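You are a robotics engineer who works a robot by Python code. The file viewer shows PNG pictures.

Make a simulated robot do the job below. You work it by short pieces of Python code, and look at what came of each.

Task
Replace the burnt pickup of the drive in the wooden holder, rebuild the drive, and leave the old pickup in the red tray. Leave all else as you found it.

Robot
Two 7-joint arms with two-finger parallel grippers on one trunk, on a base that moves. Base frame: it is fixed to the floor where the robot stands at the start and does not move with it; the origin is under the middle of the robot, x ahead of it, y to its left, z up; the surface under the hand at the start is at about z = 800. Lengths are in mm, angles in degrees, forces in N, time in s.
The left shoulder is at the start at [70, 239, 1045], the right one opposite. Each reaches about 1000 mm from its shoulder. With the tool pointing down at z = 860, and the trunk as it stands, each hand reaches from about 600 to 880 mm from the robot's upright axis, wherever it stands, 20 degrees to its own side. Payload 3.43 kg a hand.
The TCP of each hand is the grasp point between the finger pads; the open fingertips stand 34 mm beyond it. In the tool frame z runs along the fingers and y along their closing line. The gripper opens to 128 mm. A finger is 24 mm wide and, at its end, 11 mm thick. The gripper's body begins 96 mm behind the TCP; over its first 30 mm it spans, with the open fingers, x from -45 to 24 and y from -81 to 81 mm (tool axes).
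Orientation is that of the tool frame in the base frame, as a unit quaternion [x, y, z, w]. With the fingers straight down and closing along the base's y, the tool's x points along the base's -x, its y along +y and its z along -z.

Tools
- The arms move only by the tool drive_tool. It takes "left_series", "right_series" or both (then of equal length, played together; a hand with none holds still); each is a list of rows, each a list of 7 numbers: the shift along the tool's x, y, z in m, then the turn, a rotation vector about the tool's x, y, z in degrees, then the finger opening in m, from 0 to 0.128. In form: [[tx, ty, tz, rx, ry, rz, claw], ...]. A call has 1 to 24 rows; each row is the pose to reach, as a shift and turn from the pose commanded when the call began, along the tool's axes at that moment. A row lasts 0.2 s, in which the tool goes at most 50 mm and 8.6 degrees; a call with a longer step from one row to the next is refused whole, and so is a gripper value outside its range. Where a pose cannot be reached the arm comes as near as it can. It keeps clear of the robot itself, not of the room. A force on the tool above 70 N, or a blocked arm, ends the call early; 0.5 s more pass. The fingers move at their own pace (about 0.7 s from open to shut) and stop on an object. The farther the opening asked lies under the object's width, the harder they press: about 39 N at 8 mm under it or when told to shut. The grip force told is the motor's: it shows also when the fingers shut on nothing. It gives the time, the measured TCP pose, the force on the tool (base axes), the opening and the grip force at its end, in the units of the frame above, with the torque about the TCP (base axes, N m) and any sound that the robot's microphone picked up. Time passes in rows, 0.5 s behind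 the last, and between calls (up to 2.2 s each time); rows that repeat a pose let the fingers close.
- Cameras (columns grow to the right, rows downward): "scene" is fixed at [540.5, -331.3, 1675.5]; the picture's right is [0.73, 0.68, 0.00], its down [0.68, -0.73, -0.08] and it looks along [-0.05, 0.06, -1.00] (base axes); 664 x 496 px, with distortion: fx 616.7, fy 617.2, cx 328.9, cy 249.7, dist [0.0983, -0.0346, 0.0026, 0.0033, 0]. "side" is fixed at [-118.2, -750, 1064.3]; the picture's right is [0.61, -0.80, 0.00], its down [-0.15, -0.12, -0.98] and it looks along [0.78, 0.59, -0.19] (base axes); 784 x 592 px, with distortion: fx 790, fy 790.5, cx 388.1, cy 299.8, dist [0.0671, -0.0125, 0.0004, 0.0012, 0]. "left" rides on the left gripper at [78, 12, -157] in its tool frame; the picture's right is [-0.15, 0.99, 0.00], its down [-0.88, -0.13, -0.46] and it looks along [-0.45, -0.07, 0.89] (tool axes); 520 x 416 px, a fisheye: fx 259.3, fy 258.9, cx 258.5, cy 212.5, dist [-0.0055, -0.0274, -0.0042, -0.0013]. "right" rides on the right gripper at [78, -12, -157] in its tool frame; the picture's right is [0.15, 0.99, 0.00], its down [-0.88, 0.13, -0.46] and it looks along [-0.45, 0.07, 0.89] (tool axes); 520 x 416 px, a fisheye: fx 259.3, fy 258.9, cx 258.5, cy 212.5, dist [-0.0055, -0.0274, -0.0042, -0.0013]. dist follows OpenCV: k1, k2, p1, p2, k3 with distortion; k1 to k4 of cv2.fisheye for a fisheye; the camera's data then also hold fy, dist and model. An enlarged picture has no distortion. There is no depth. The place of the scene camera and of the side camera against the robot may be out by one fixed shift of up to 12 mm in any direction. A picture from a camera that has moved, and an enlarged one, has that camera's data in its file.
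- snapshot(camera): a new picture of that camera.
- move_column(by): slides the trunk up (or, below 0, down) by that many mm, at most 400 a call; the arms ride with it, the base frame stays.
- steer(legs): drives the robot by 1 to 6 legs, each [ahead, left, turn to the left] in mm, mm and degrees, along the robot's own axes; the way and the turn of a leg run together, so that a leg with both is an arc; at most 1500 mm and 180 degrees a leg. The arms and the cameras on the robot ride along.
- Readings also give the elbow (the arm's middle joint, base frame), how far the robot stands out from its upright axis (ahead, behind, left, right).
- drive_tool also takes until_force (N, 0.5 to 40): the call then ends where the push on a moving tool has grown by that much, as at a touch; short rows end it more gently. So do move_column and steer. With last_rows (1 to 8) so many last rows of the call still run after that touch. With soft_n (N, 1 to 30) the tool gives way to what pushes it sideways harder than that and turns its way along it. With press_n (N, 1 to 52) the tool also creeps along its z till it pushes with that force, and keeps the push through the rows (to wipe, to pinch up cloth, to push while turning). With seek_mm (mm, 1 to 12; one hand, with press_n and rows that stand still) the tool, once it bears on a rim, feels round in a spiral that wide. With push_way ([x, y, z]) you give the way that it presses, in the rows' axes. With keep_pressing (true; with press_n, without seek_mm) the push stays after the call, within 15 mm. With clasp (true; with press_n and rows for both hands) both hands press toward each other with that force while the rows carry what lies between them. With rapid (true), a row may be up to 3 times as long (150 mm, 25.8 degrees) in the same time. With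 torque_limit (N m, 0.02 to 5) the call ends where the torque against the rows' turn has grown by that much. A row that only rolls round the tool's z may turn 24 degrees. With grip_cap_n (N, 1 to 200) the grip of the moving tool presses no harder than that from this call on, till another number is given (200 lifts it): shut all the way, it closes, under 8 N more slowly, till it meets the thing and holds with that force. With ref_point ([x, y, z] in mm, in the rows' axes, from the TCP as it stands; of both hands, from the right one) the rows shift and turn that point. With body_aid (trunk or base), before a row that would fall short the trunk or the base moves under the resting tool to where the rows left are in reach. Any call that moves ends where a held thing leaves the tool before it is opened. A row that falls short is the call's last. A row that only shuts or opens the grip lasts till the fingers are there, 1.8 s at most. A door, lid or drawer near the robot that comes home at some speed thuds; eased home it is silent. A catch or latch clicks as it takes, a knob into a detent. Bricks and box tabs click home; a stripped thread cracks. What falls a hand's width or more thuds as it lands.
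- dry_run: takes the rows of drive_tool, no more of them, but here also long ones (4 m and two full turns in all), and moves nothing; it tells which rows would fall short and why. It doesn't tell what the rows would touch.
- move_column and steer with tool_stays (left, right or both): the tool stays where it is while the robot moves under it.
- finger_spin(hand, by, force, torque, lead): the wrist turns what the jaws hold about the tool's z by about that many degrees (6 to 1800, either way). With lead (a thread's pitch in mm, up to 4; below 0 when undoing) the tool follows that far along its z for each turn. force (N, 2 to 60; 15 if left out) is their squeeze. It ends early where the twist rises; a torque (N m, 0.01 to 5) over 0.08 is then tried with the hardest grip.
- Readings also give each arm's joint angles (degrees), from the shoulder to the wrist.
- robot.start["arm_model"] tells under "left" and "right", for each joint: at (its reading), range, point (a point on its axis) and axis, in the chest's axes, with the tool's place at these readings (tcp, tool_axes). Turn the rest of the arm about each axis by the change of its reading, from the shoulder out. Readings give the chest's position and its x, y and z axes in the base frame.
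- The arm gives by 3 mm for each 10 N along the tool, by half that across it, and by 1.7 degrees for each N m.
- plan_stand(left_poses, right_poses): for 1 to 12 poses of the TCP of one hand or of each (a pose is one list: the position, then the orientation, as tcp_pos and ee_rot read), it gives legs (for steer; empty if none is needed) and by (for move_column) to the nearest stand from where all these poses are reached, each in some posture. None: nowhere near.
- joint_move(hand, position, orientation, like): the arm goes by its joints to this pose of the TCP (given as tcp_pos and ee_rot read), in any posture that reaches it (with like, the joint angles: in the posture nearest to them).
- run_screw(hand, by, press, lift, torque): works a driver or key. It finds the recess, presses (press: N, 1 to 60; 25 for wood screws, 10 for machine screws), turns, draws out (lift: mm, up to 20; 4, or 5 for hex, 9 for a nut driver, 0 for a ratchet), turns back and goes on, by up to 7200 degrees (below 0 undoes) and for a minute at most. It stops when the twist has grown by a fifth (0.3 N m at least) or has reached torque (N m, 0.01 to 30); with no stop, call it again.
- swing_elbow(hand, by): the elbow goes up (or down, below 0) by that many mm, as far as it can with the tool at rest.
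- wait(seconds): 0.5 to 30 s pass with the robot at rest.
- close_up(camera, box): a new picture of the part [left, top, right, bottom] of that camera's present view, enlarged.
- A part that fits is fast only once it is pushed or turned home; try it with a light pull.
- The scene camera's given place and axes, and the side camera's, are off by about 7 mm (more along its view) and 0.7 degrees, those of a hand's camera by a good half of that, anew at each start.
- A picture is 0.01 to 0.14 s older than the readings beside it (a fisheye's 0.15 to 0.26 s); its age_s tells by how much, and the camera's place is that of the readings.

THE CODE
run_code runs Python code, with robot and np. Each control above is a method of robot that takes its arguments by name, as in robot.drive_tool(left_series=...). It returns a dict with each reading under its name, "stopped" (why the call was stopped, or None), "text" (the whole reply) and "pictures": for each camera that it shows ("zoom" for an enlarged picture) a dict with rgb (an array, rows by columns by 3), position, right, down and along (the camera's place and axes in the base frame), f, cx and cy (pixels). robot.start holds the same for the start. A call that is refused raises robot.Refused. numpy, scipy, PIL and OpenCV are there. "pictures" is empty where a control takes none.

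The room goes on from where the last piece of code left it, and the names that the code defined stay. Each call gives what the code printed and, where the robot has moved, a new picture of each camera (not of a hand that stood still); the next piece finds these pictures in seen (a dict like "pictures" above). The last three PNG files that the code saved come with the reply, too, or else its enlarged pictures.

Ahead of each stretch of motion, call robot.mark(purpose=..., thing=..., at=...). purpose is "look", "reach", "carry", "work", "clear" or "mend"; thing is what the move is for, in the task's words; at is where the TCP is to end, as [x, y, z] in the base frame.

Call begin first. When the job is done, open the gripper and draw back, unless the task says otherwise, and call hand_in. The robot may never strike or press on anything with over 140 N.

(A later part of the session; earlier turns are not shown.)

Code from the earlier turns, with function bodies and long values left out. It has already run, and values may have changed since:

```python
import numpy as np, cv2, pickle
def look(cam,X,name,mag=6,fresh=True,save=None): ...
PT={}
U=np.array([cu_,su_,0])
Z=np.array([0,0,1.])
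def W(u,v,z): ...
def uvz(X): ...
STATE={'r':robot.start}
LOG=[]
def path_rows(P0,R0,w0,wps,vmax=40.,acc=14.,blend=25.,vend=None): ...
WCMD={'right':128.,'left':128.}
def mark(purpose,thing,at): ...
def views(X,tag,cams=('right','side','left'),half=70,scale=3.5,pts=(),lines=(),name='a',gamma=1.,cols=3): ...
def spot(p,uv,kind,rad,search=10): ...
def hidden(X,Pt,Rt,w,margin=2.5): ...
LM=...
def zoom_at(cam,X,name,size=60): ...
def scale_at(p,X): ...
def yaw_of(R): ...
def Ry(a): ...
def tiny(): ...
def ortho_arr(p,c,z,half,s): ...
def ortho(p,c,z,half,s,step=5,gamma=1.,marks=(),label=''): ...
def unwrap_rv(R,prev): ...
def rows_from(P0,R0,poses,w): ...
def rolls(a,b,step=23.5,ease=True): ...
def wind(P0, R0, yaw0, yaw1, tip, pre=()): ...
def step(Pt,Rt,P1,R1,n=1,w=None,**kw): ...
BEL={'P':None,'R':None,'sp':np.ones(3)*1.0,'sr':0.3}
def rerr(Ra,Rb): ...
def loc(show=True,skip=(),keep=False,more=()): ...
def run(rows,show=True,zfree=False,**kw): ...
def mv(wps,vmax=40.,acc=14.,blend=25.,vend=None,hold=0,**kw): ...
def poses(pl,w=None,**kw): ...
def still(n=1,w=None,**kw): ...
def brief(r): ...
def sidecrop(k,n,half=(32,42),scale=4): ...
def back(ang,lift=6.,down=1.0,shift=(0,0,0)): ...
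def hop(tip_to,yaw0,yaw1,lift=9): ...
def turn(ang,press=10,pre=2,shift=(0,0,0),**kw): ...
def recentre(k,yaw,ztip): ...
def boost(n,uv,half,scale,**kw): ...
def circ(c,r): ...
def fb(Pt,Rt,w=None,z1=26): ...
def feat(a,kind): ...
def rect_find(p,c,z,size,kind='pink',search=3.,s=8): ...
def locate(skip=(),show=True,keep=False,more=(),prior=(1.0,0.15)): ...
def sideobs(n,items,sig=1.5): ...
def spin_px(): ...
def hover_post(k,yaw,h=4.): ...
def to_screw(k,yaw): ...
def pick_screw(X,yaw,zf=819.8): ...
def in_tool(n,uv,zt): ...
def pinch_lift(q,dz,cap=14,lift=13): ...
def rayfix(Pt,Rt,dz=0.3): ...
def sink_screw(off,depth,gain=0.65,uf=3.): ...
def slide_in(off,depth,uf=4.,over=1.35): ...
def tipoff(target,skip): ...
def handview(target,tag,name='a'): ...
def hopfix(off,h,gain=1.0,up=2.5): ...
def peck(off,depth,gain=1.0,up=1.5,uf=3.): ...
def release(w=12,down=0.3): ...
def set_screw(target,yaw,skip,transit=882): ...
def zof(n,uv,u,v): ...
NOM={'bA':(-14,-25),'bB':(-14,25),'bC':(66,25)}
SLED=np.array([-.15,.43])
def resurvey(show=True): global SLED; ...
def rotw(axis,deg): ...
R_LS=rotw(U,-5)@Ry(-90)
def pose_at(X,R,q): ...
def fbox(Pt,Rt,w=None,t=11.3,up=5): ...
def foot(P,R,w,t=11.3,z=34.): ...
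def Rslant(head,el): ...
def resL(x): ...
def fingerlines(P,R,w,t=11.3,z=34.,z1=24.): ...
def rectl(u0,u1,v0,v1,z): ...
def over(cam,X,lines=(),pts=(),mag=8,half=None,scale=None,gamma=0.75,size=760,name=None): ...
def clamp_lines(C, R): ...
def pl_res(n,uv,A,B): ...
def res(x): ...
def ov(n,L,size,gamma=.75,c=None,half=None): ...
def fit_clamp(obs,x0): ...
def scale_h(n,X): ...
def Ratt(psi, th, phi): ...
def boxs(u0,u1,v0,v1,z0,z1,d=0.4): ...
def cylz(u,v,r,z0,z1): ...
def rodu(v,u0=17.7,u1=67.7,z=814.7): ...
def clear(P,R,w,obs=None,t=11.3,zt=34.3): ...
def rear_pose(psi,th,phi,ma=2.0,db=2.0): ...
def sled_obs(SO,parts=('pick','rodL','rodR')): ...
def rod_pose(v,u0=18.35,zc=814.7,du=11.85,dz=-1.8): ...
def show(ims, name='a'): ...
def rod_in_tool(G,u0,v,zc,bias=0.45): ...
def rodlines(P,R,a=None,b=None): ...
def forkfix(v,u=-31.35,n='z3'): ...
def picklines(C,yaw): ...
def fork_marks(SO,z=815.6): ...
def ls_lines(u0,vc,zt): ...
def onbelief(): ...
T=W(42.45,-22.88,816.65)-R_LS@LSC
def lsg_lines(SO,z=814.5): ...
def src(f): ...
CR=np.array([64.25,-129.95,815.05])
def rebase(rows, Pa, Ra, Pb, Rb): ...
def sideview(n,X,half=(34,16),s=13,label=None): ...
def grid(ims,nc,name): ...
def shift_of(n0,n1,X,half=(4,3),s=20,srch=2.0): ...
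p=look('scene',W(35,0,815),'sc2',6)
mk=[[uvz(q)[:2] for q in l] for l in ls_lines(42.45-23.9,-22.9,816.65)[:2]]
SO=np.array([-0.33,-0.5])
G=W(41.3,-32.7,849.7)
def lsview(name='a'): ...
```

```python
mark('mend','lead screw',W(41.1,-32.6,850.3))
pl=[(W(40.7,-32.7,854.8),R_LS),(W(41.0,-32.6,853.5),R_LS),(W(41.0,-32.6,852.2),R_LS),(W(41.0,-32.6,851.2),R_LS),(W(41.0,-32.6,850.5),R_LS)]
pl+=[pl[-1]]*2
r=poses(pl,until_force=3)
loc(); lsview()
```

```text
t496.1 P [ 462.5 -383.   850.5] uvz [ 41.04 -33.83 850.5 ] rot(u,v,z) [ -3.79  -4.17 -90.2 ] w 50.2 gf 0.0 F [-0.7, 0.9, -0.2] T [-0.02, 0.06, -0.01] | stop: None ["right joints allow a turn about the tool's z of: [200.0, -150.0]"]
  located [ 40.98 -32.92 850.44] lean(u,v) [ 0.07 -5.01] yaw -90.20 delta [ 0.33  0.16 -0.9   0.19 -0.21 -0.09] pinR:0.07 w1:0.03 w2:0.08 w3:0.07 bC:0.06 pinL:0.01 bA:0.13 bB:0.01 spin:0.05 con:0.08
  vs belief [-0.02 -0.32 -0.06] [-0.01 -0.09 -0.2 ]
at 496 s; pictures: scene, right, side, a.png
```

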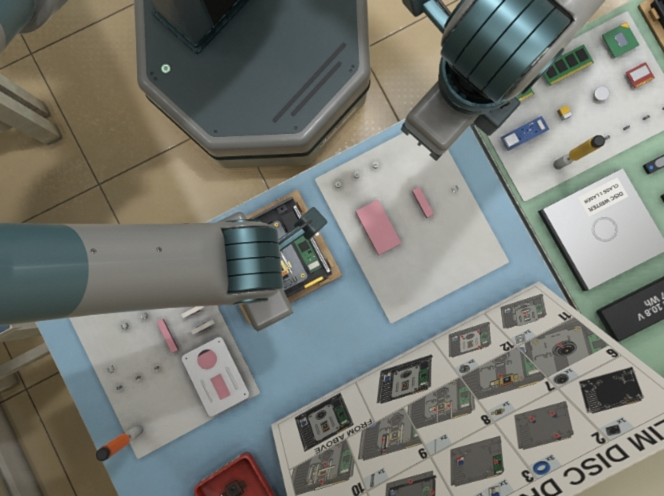

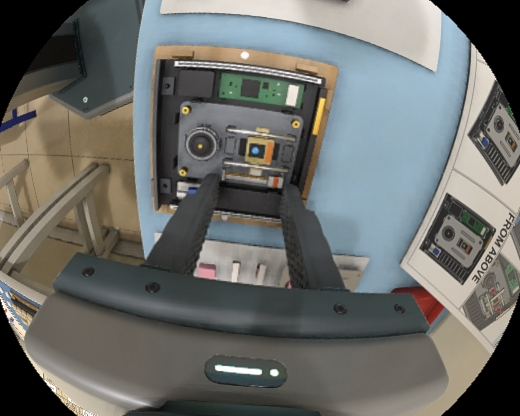

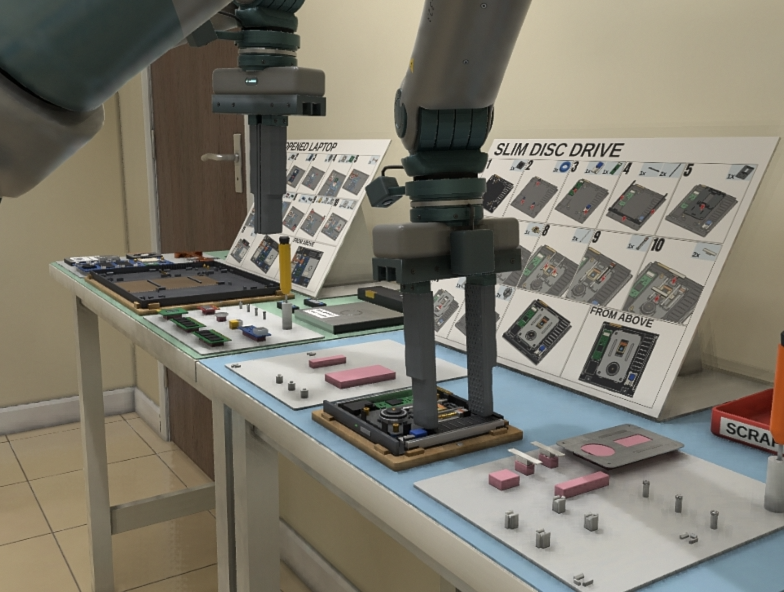

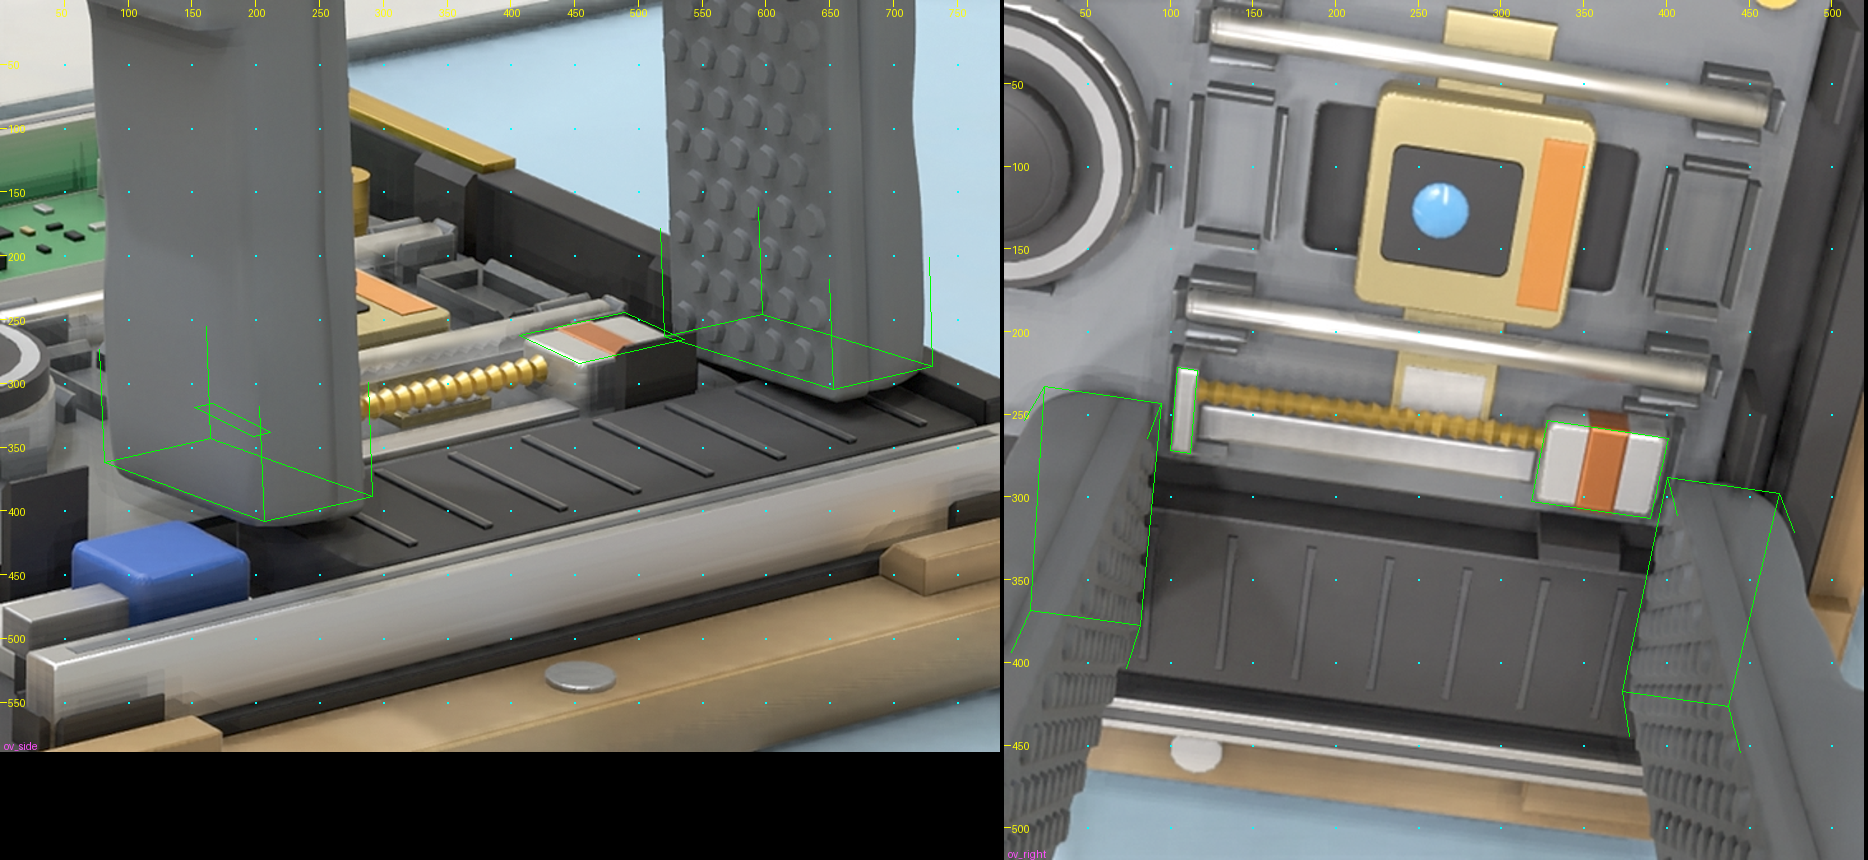

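```python
look('side',W(36,-10,815),'pre',6)
Pg=W(41.25,-32.85,850.4); R=BEL['R']
mark('mend','lead screw',Pg+2.2*Z)
rows=rows_from(BEL['P'],R,[(Pg,R)]*4+[(Pg+d*Z,R) for d in (0.6,1.4,2.2,2.2,2.2)],42)
r=run(rows,grip_cap_n=22)
loc()
look('side',W(36,-10,815),'now',6)
for k,X,h in [('bossA',W(-14,-25,817),(4,2.5)),('spindle',W(0,0,822),(5,2)),('ls screw',W(44,-21,815),(4,1.3)),('ls motor',W(56,-23,816),(3,1.6)),('pick',W(43,0,816),(5,2))]:
    print(k,shift_of('pre','now',X,h,srch=3))
grid([sideview(n,W(40,-14,815),(34,14),13.5) for n in ['pre','now']],2,'a')
```

```text
t498.4 P [ 463.4 -382.1  853.9] uvz [ 41.57 -32.68 853.9 ] rot(u,v,z) [ -3.68  -4.02 -89.79] w 47.2 gf 19.1 F [0.0, 0.1, -0.1] T [-0.03, 0.04, 0.02] | stop: None ["right joints allow a turn about the tool's z of: [200.0, -150.0]"]
  located [ 41.96 -32.27 852.52] lean(u,v) [ 0.14 -4.95] yaw -89.84 delta [ 1.22 -0.83 -0.88 -0.04 -0.27  0.06] pinR:0.14 w1:0.10 w2:0.04 w3:0.09 bC:0.14 pinL:0.05 bA:0.07 spin:0.24 con:0.08
  vs belief [ 0.71  0.58 -0.08] [ 0.06 -0.03  0.36]
bossA (np.float64(0.05), np.float64(0.05), 0.98)
spindle (np.float64(-0.2), np.float64(0.1), 0.98)
ls screw (np.float64(2.9), np.float64(2.85), 0.93)
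ls motor (np.float64(0.2), np.float64(2.15), 0.91)
pick (np.float64(2.6), np.float64(-2.65), 0.73)
at 498 s; pictures: scene, right, side, a.png
```

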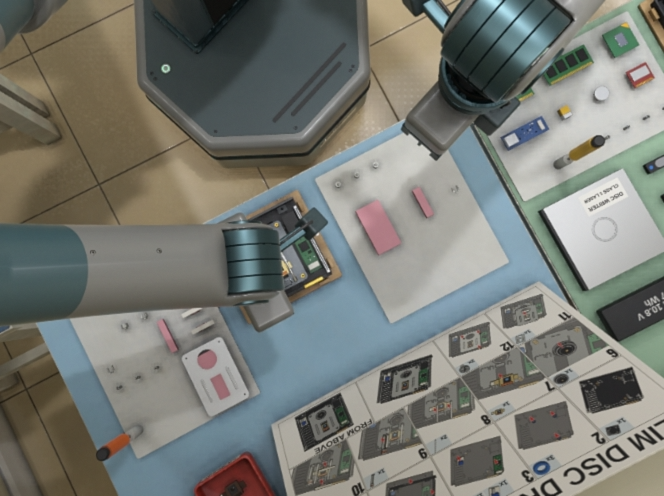

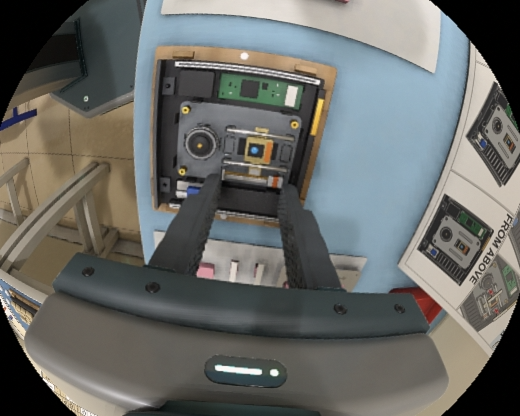

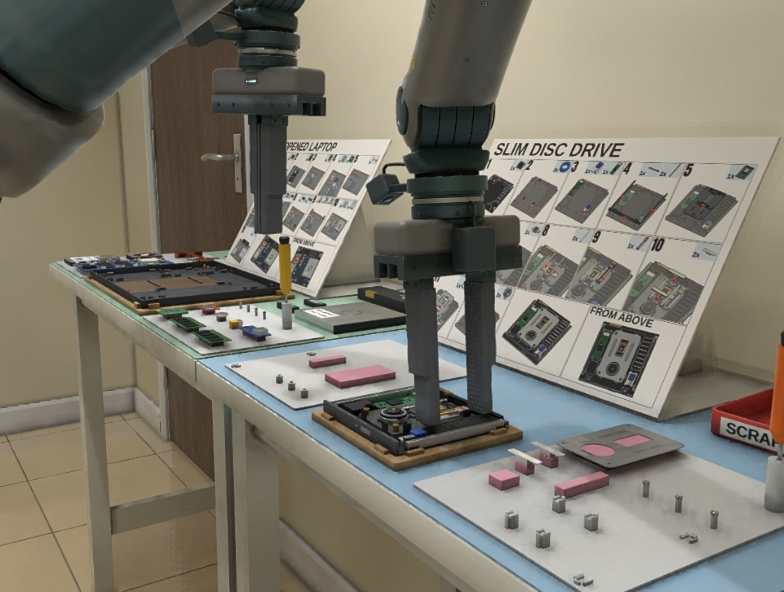

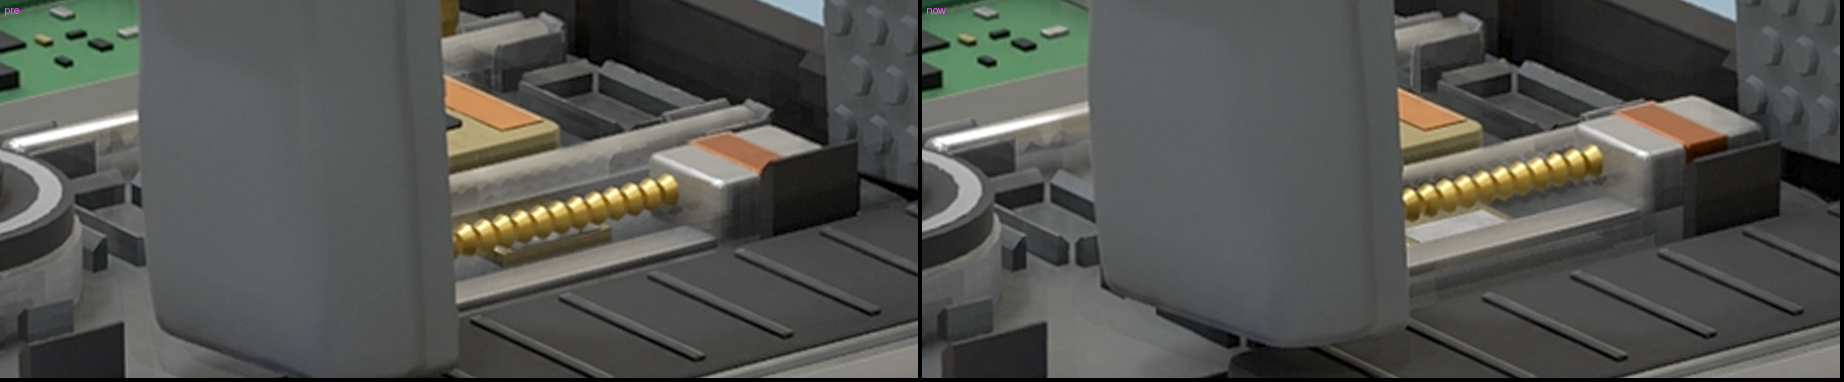

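```python
R=BEL['R']
mark('mend','lead screw',W(41.5,-32.35,850.2))
r=poses([(W(41.8,-32.3,z),R) for z in (854.5,857.5,859.3,859.6,858.2,856.0,854.6,854.2,854.2,854.2)])
loc()
c=uvz(BEL['P'])
L=ls_lines(c[0]-23.9,c[1]+9.15,816.65+c[2]-850.4)[:2]+lsg_lines(SO)
show([over('side',W(46,-26,816),L,mag=8,size=1000),over('right',W(43,-24,815),L,mag=5,size=860)],'a')
p=look('right',W(43,-10,815),'hr',5)
show([ortho(p,(42,-14),814.6,(30,20),16,step=5,gamma=.75)],'b')
```

```text
t500.4 P [ 462.3 -382.2  855.1] uvz [ 40.58 -33.15 855.1 ] rot(u,v,z) [ -3.68  -4.01 -89.85] w 47.2 gf 19.1 F [0.1, 0.2, 0.2] T [0.01, -0.01, 0.02] | stop: None ["right joints allow a turn about the tool's z of: [200.0, -150.0]"]
  located [ 41.66 -32.42 854.47] lean(u,v) [ 0.14 -4.93] yaw -89.82 delta [ 1.07 -0.16 -1.14 -0.06 -0.2  -0.03] pinR:0.06 w1:0.08 w2:0.01 w3:0.04 bC:0.09 pinL:0.07 bA:0.05 bB:0.07 spin:0.32 con:0.08
  vs belief [-0.14 -0.12  0.27] [0.02 0.   0.02]
at 500 s; pictures: scene, side, a.png, b.png
```

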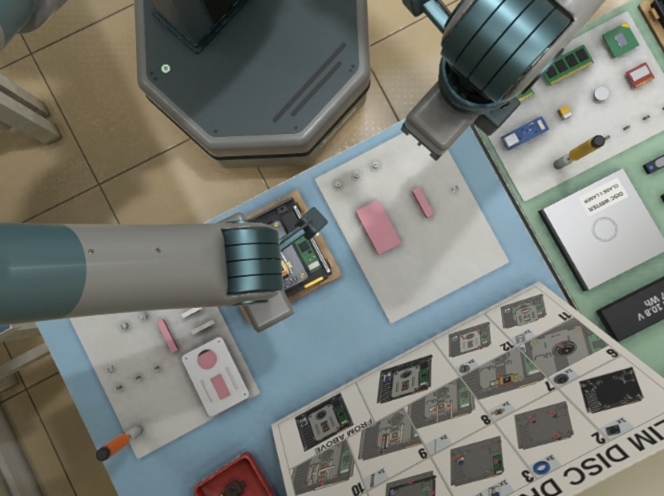

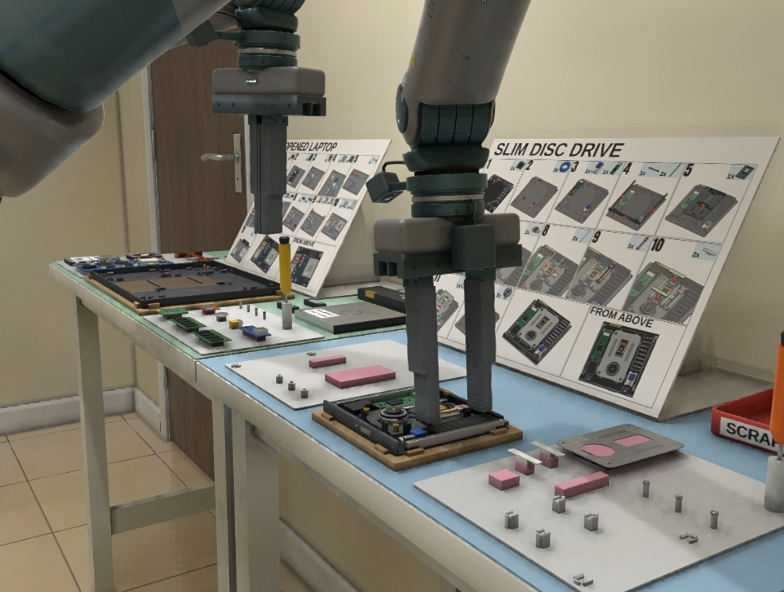

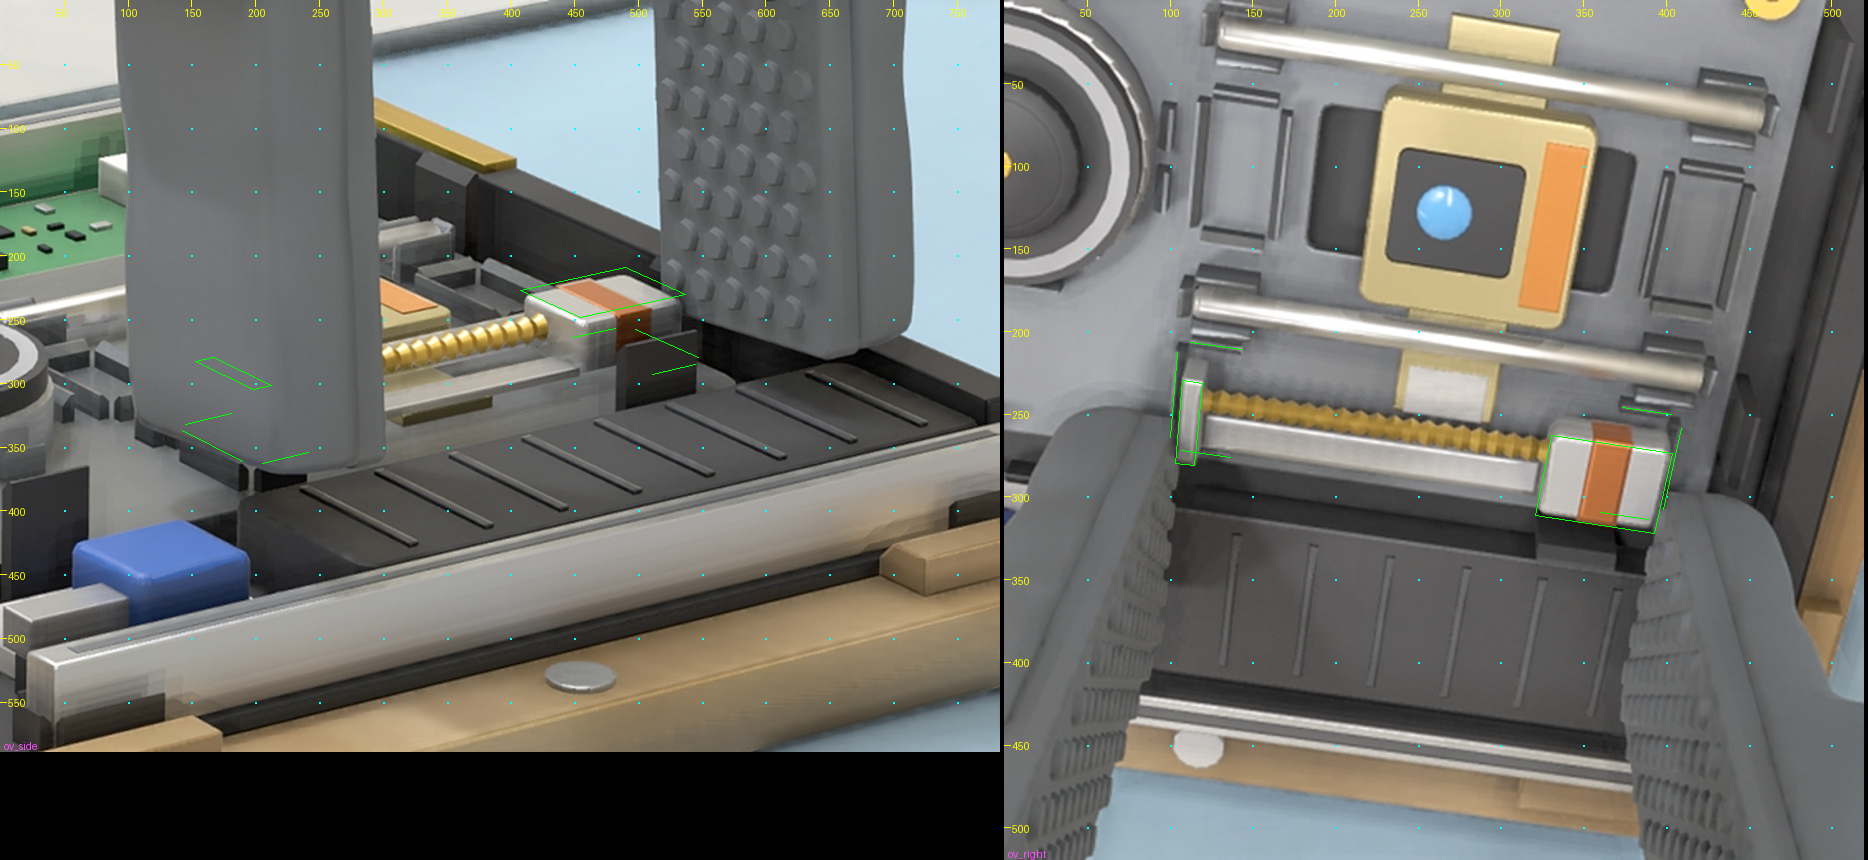

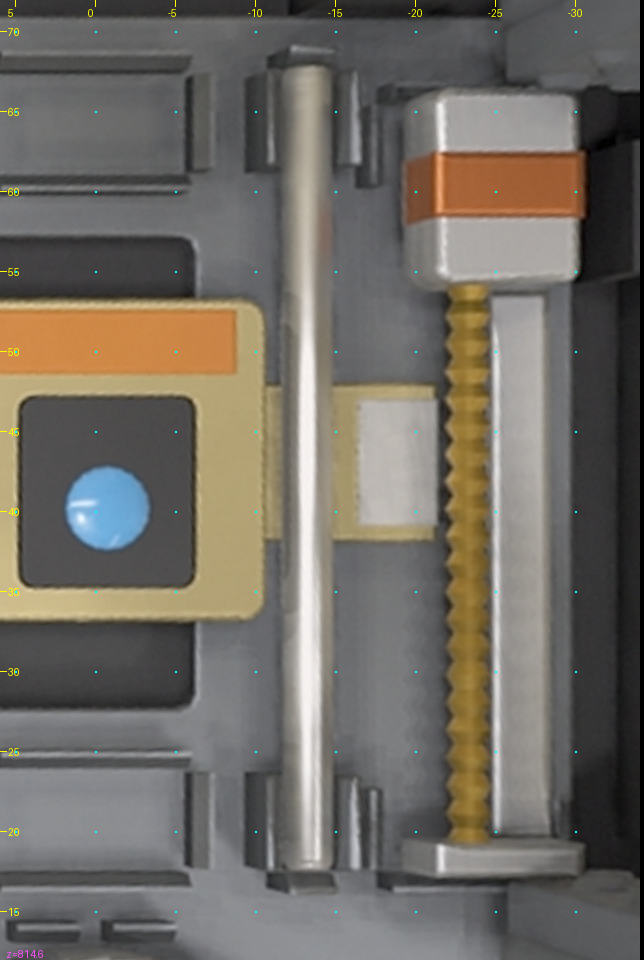

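```python
R=BEL['R']
mark('work','lead screw',W(41.5,-32.35,850.4))
pl=[(W(41.55,-32.4,z),R) for z in (853.3,852.3,851.5,850.8,850.1,849.4,848.7,848.1)]; pl+=[pl[-1]]*2
r=poses(pl,until_force=8)
loc()
look('side',W(36,-10,815),'now',6)
for k,X,h in [('bossA',W(-14,-25,817),(4,2.5)),('spindle',W(0,0,822),(5,2)),('sock',W(65,2,814),(4,1.5)),('ls motor',W(56,-23,816),(3,1.6))]:
    print(k,shift_of('pre','now',X,h,srch=2))
grid([sideview(n,W(40,-14,815),(34,14),13.5) for n in ['pre','now']],2,'a')
```

```text
t502.6 P [ 463.5 -381.7  850.6] uvz [ 41.53 -32.27 850.6 ] rot(u,v,z) [ -4.    -3.68 -89.69] w 47.2 gf 19.1 F [-1.3, -0.4, 5.7] T [0.06, 0.1, 0.0] | stop: None ["right joints allow a turn about the tool's z of: [200.0, -150.0]", 'heard: snap']
  located [ 41.57 -32.42 850.01] lean(u,v) [ 0.08 -4.9 ] yaw -89.78 delta [ 1.49 -0.48 -1.6  -0.04 -0.09  0.08] pinR:0.06 w1:0.08 w2:0.05 w3:0.04 bC:0.03 pinL:0.18 bA:0.09 bB:0.11 spin:0.07 con:0.08
  vs belief [ 0.02 -0.02  1.91] [0.03 0.06 0.04]
bossA (np.float64(-0.1), np.float64(-0.0), 0.96)
spindle (np.float64(-0.1), np.float64(0.4), 0.96)
sock (np.float64(-0.55), np.float64(-0.25), 0.87)
ls motor (np.float64(-0.2), np.float64(-0.5), 0.89)
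at 503 s; pictures: scene, right, side, a.png
```

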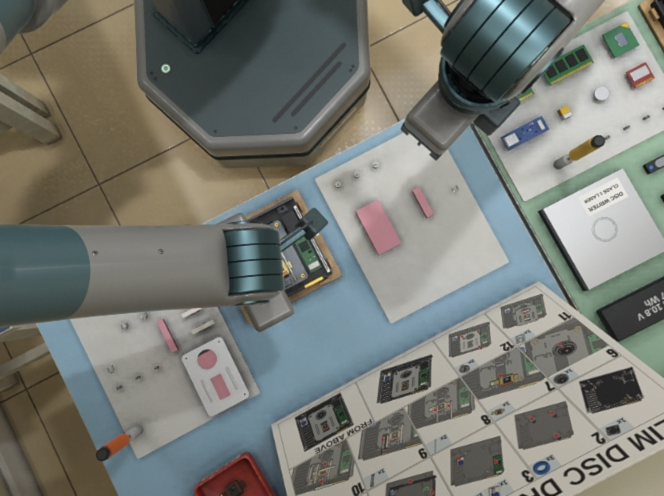

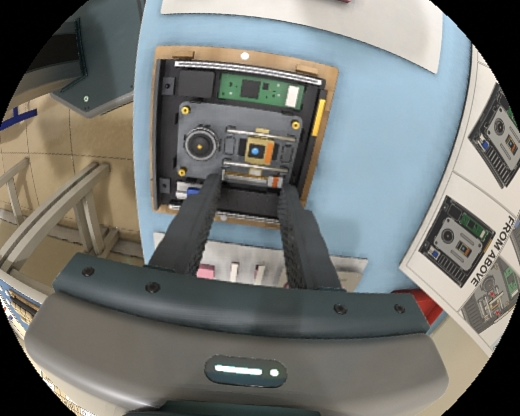

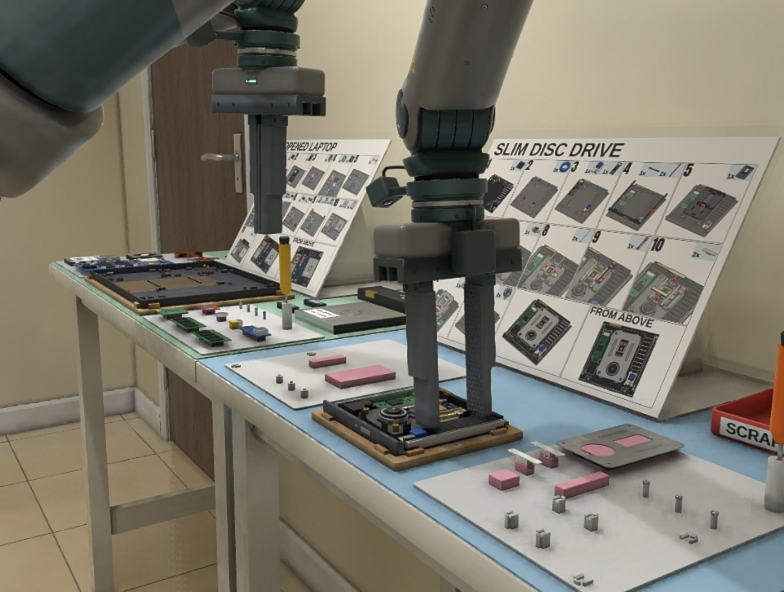

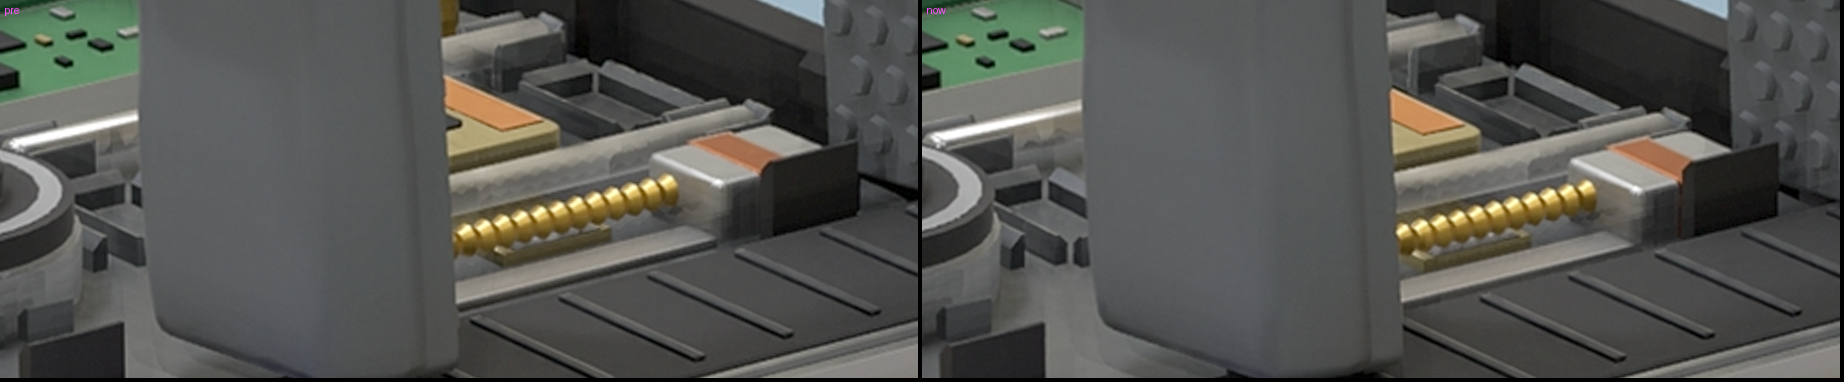

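```python
print(STATE['r']['clock'],uvz(BEL['P']),WCMD)
c=uvz(BEL['P']); R0=BEL['R']; P0=BEL['P']-1.8*Z
P1=W(c[0]-0.2,c[1],c[2]-0.6)
rel=rows_from(P0,R0,[(P0+0.4*Z,R0),(P0+0.8*Z,R0),(P1,R0),(P1,R0)],50.4)
up=rows_from(P0,R0,[(P1+d*Z,R0) for d in (1.5,4.5)],50.4)
P2=P1+4.5*Z
tgt=W(CR[0]-0.7,CR[1],848.3)
tail=path_rows(P2,R0,50.4,[(P2+10*Z,R0,50.4),(W(47,-55,874),None,48),(W(CR[0]-0.7,CR[1]+2,870),Ry(-90),15),(tgt,Ry(-90),15)],vmax=22,acc=7,blend=14,vend=2.5)
rows=rel+up+rebase(tail,P2,R0,P0,R0); rows+=[rows[-1]]*2; print(len(rows))
BEL['P']=P0; BEL['sp']=np.array([.3,.3,1.0])
mark('reach','rear clamp',tgt)
r=run(rows)
loc(show=2)
L=fingerlines(BEL['P'],BEL['R'],r['right_grip_width'])+clamp_lines(W(*CR),np.eye(3))
show([over('side',W(64,-130,815),L,mag=12,size=900),over('right',W(*CR),L,mag=6,size=800)],'a')
look('side',W(36,-10,815),'now',6)
for k,X,h in [('bossA',W(-14,-25,817),(4,2.5)),('spindle',W(0,0,822),(5,2)),('guide',W(19,-28,813.5),(4,1.2)),('ls front',W(19.5,-23,816),(3,1.5)),('ls motor',W(56,-23,816),(4,1.6)),('pick',W(36,-5,815.5),(4,2))]:
    print(k,shift_of('d43','now',X,h))
grid([sideview(n,W(40,-10,815),(34,14),13.5) for n in ['d43','now']],2,'b')
```

```text
502.6 [ 41.57 -32.42 850.01] {'right': 42.0, 'left': 0}
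17
t508.4 P [ 449.1 -481.4  847.7] uvz [  62.32 -130.83  847.7 ] rot(u,v,z) [ -0.48  -0.21 -90.23] w 15.0 gf 0.0 F [0.2, 0.1, -0.6] T [0.01, 0.0, -0.02] | stop: None ["right joints allow a turn about the tool's z of: [230.0, -130.0]"]
  located [  63.14 -129.29  848.19] lean(u,v) [-0.11 -0.06] yaw -90.05 delta [ 2.04  1.67 -1.96 -0.36  0.04 -0.12] pinR:0.16 bA:0.31 spin:0.41
  vs belief [-0.41  0.66 -0.11] [-0.06  0.11 -0.05]
bossA (np.float64(0.8), np.float64(-0.05), 0.99)
spindle (np.float64(0.6), np.float64(-0.1), 0.97)
guide (np.float64(0.65), np.float64(-0.05), 0.95)
ls front (np.float64(0.6), np.float64(-0.05), 0.96)
ls motor (np.float64(0.65), np.float64(-0.05), 0.96)
pick (np.float64(0.0), np.float64(-0.25), 0.72)
at 508 s; pictures: scene, right, side, a.png, b.png
```

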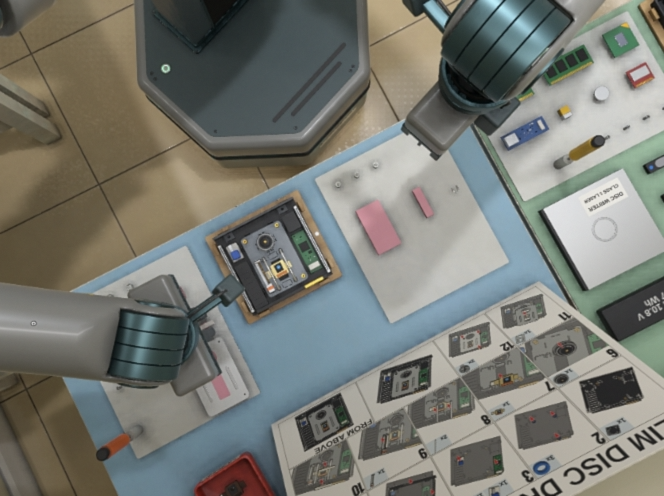

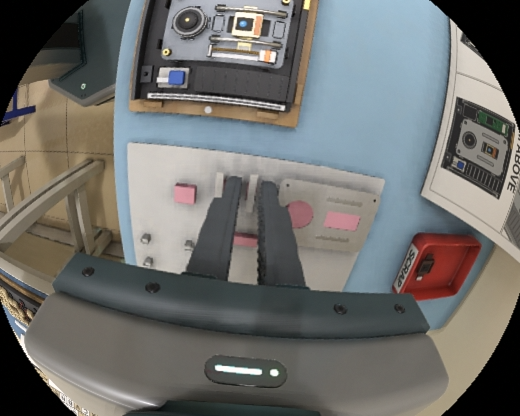

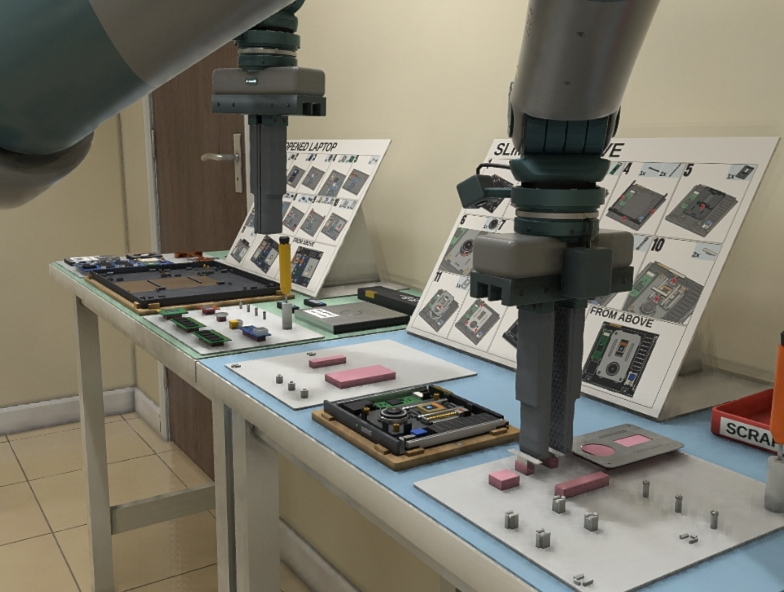

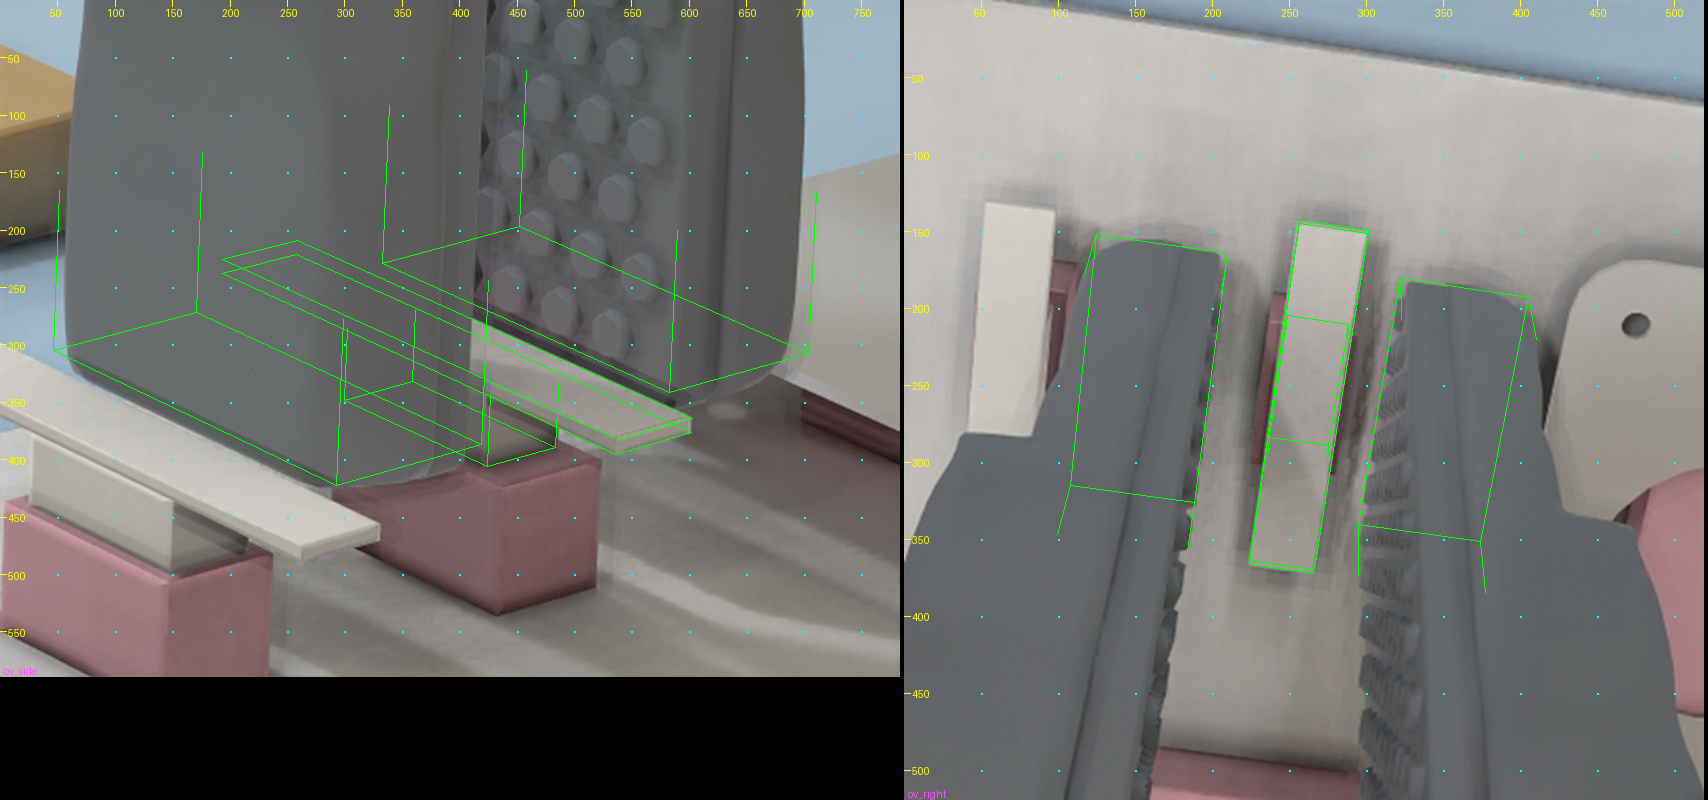

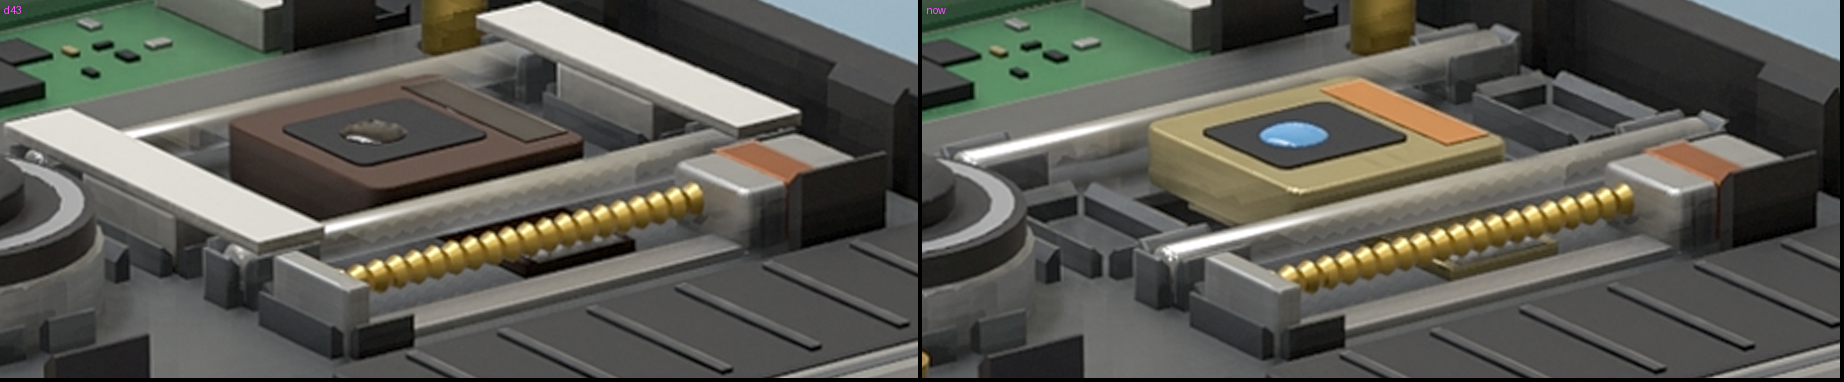

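```python
resurvey(); print({k:uvz(PT[k]) for k in ['bA','bB','bC','spin']})
p=look('scene',W(35,0,815),'sc2',6)
def socklines(SO): return [[(c+SO[0]+a,SO[1]+b) for a,b in[(-2.75,-6),(2.75,-6),(2.75,6),(-2.75,6),(-2.75,-6)]] for c in (21,65)]
show([ortho(p,(43,0),814.6,(30,22),17,step=5,gamma=.75,marks=socklines(SLED)),ortho(p,(43,0),816.15,(30,22),17,step=5,gamma=.75,marks=[[(43+SLED[0]+a,SLED[1]+b) for a,b in[(-10,-10),(10,-10),(10,10),(-10,10),(-10,-10)]]])],'b')
BEL['sp']=np.array([.8,.8,.6]); BEL['sr']=0.2
loc()
L=fingerlines(BEL['P'],BEL['R'],15)+clamp_lines(W(*CR),np.eye(3))[:1]
show([over('side',W(64,-130,815),L,mag=12,size=900),over('right',W(*CR),L,mag=6,size=800)],'a')
```

```text
survey bA +0.65 +0.13 | bB +0.49 +0.12 | bC +0.48 +0.38 | w1 +0.49 +0.25 | w2 +0.42 +0.35 | w3 +0.40 +0.31 | spin +0.33 +0.48 SLED [ 0.2  -0.18]
{'bA': array([-13.61, -25.22, 817.62]), 'bB': array([-13.85,  24.69, 817.62]), 'bC': array([ 66.05,  24.98, 817.62]), 'spin': array([  0.02,  -0.02, 822.22])}
  located [  63.17 -129.27  848.08] lean(u,v) [-0.22 -0.17] yaw -90.19 delta [ 2.07  1.7  -1.85 -0.25 -0.07  0.03] pinR:0.03 bA:0.04 spin:0.09
  vs belief [ 0.03  0.03 -0.11] [-0.11  0.11 -0.14]
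at 508 s; pictures: b.png, a.png
```

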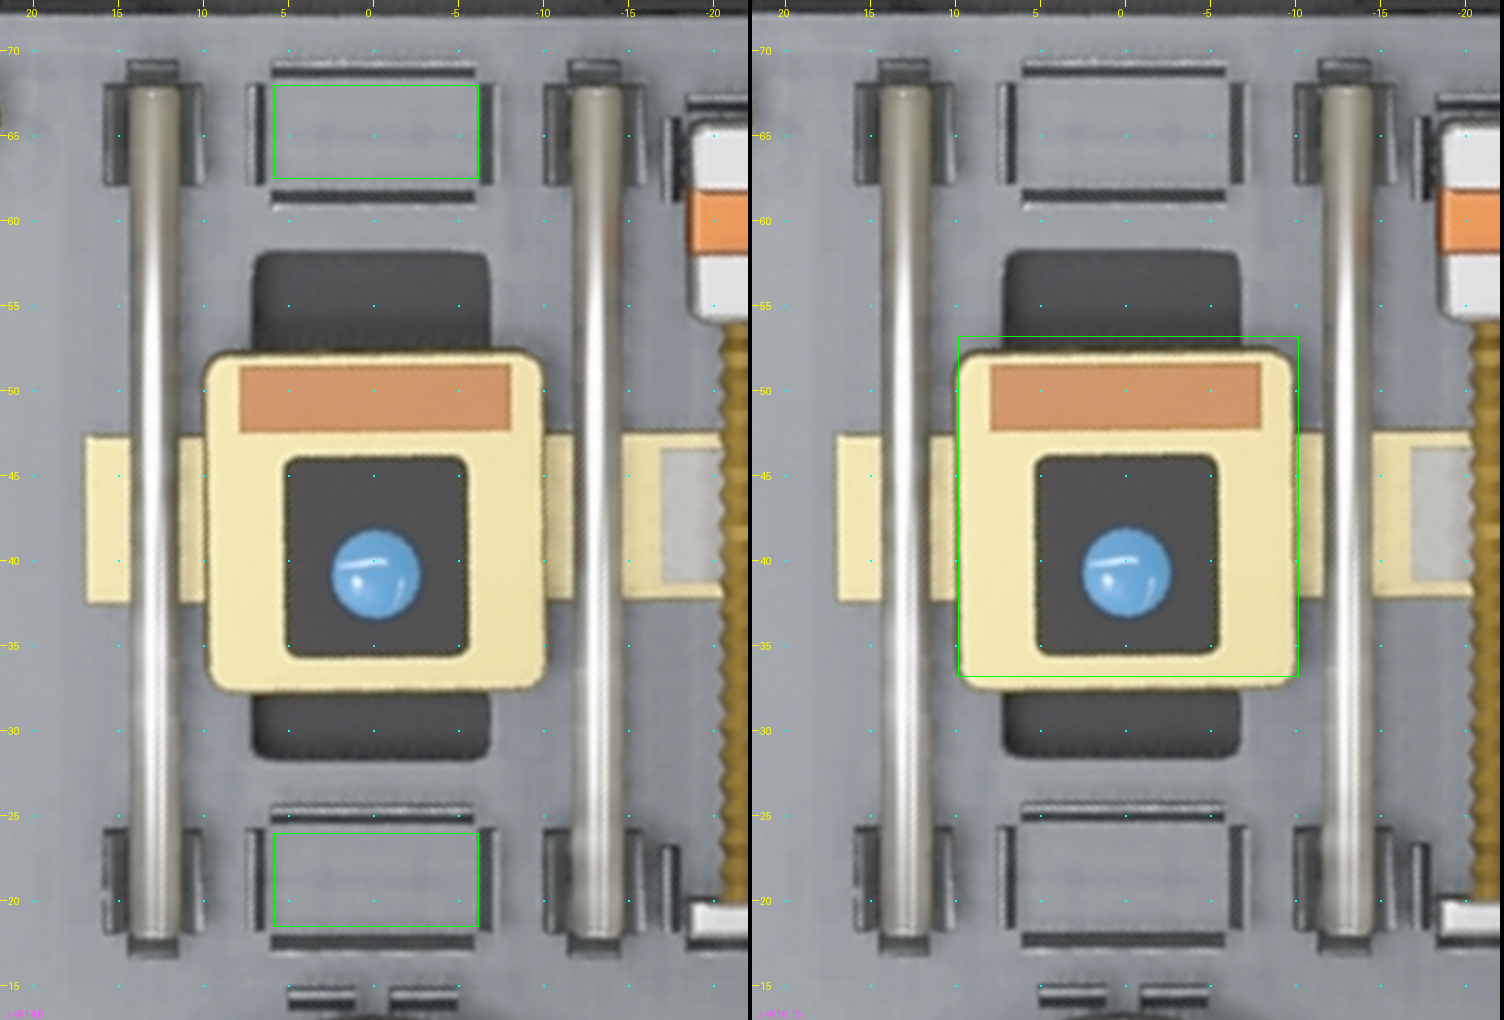

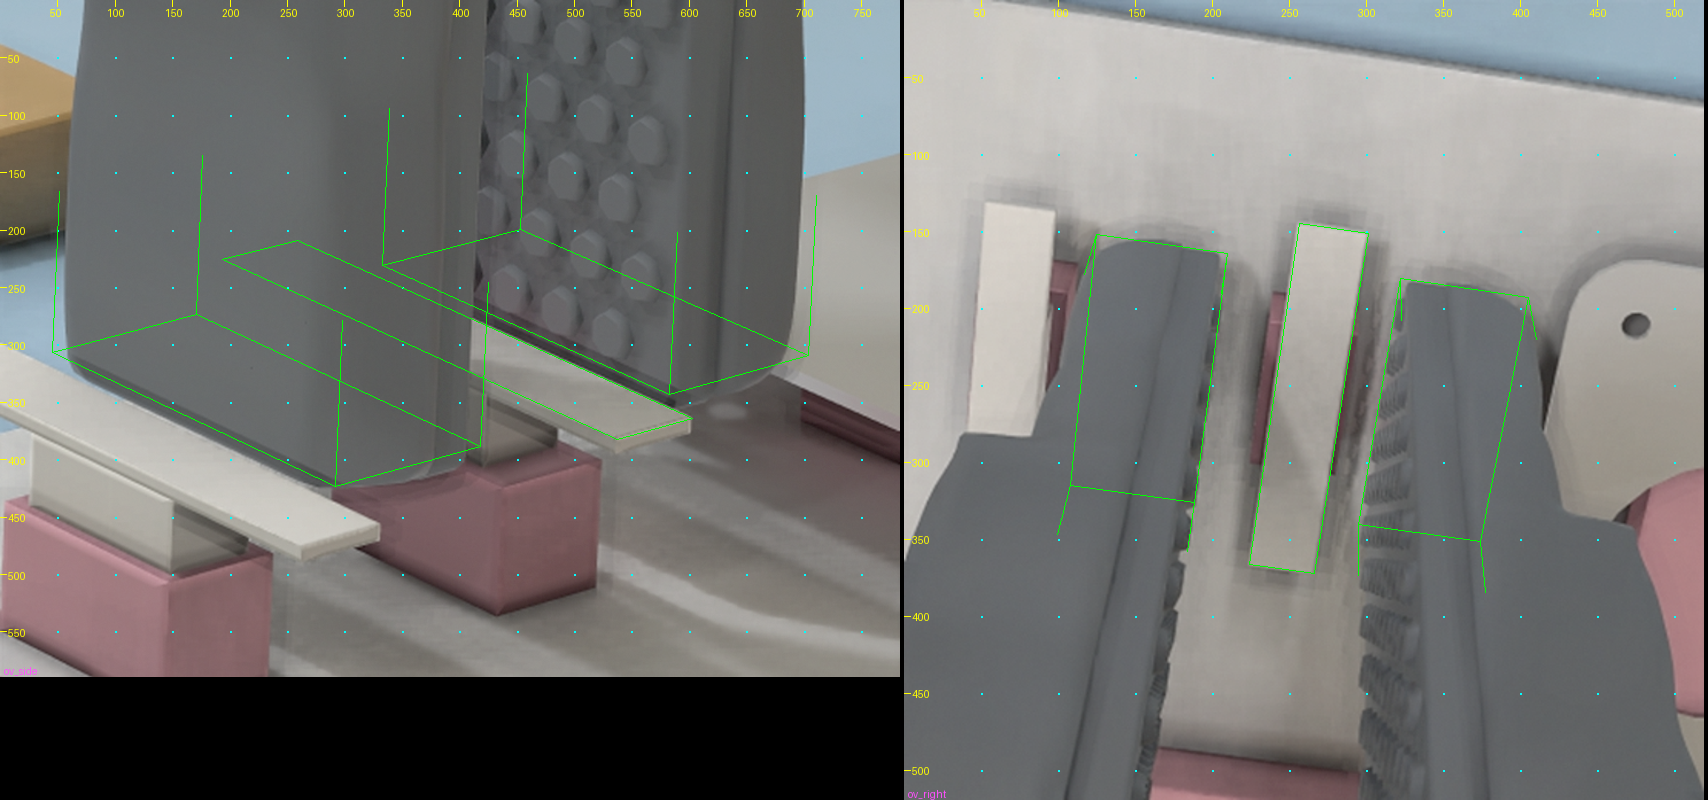

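```python
SO=np.array([0.15,-0.05])
mark('reach','rear clamp',W(CR[0],CR[1],847.1))
r=poses([(W(64.1,-129.85,847.3),Ry(-90))]*3,w=10)
loc()
L=fingerlines(BEL['P'],BEL['R'],r['right_grip_width'])+clamp_lines(W(*CR),np.eye(3))[:1]
show([over('side',W(64,-130,815),L,mag=12,size=900),over('right',W(*CR),L,mag=6,size=800)],'a')
```

```text
t509.0 P [ 449.1 -480.7  848. ] uvz [  62.08 -130.17  848.  ] rot(u,v,z) [  0.19  -0.35 -90.23] w 9.6 gf 0.1 F [-0.2, 0.6, 0.0] T [0.01, -0.01, 0.0] | stop: None ["right joints allow a turn about the tool's z of: [230.0, -130.0]"]
  located [  63.23 -130.02  847.52] lean(u,v) [0.06 0.02] yaw -90.02 delta [ 1.36 -0.07 -0.86  0.19 -0.12 -0.09] pinR:0.10 bA:0.05 spin:0.04
  vs belief [-0.87 -0.17  0.22] [ 0.02 -0.06 -0.02]
at 509 s; pictures: scene, right, side, a.png
```

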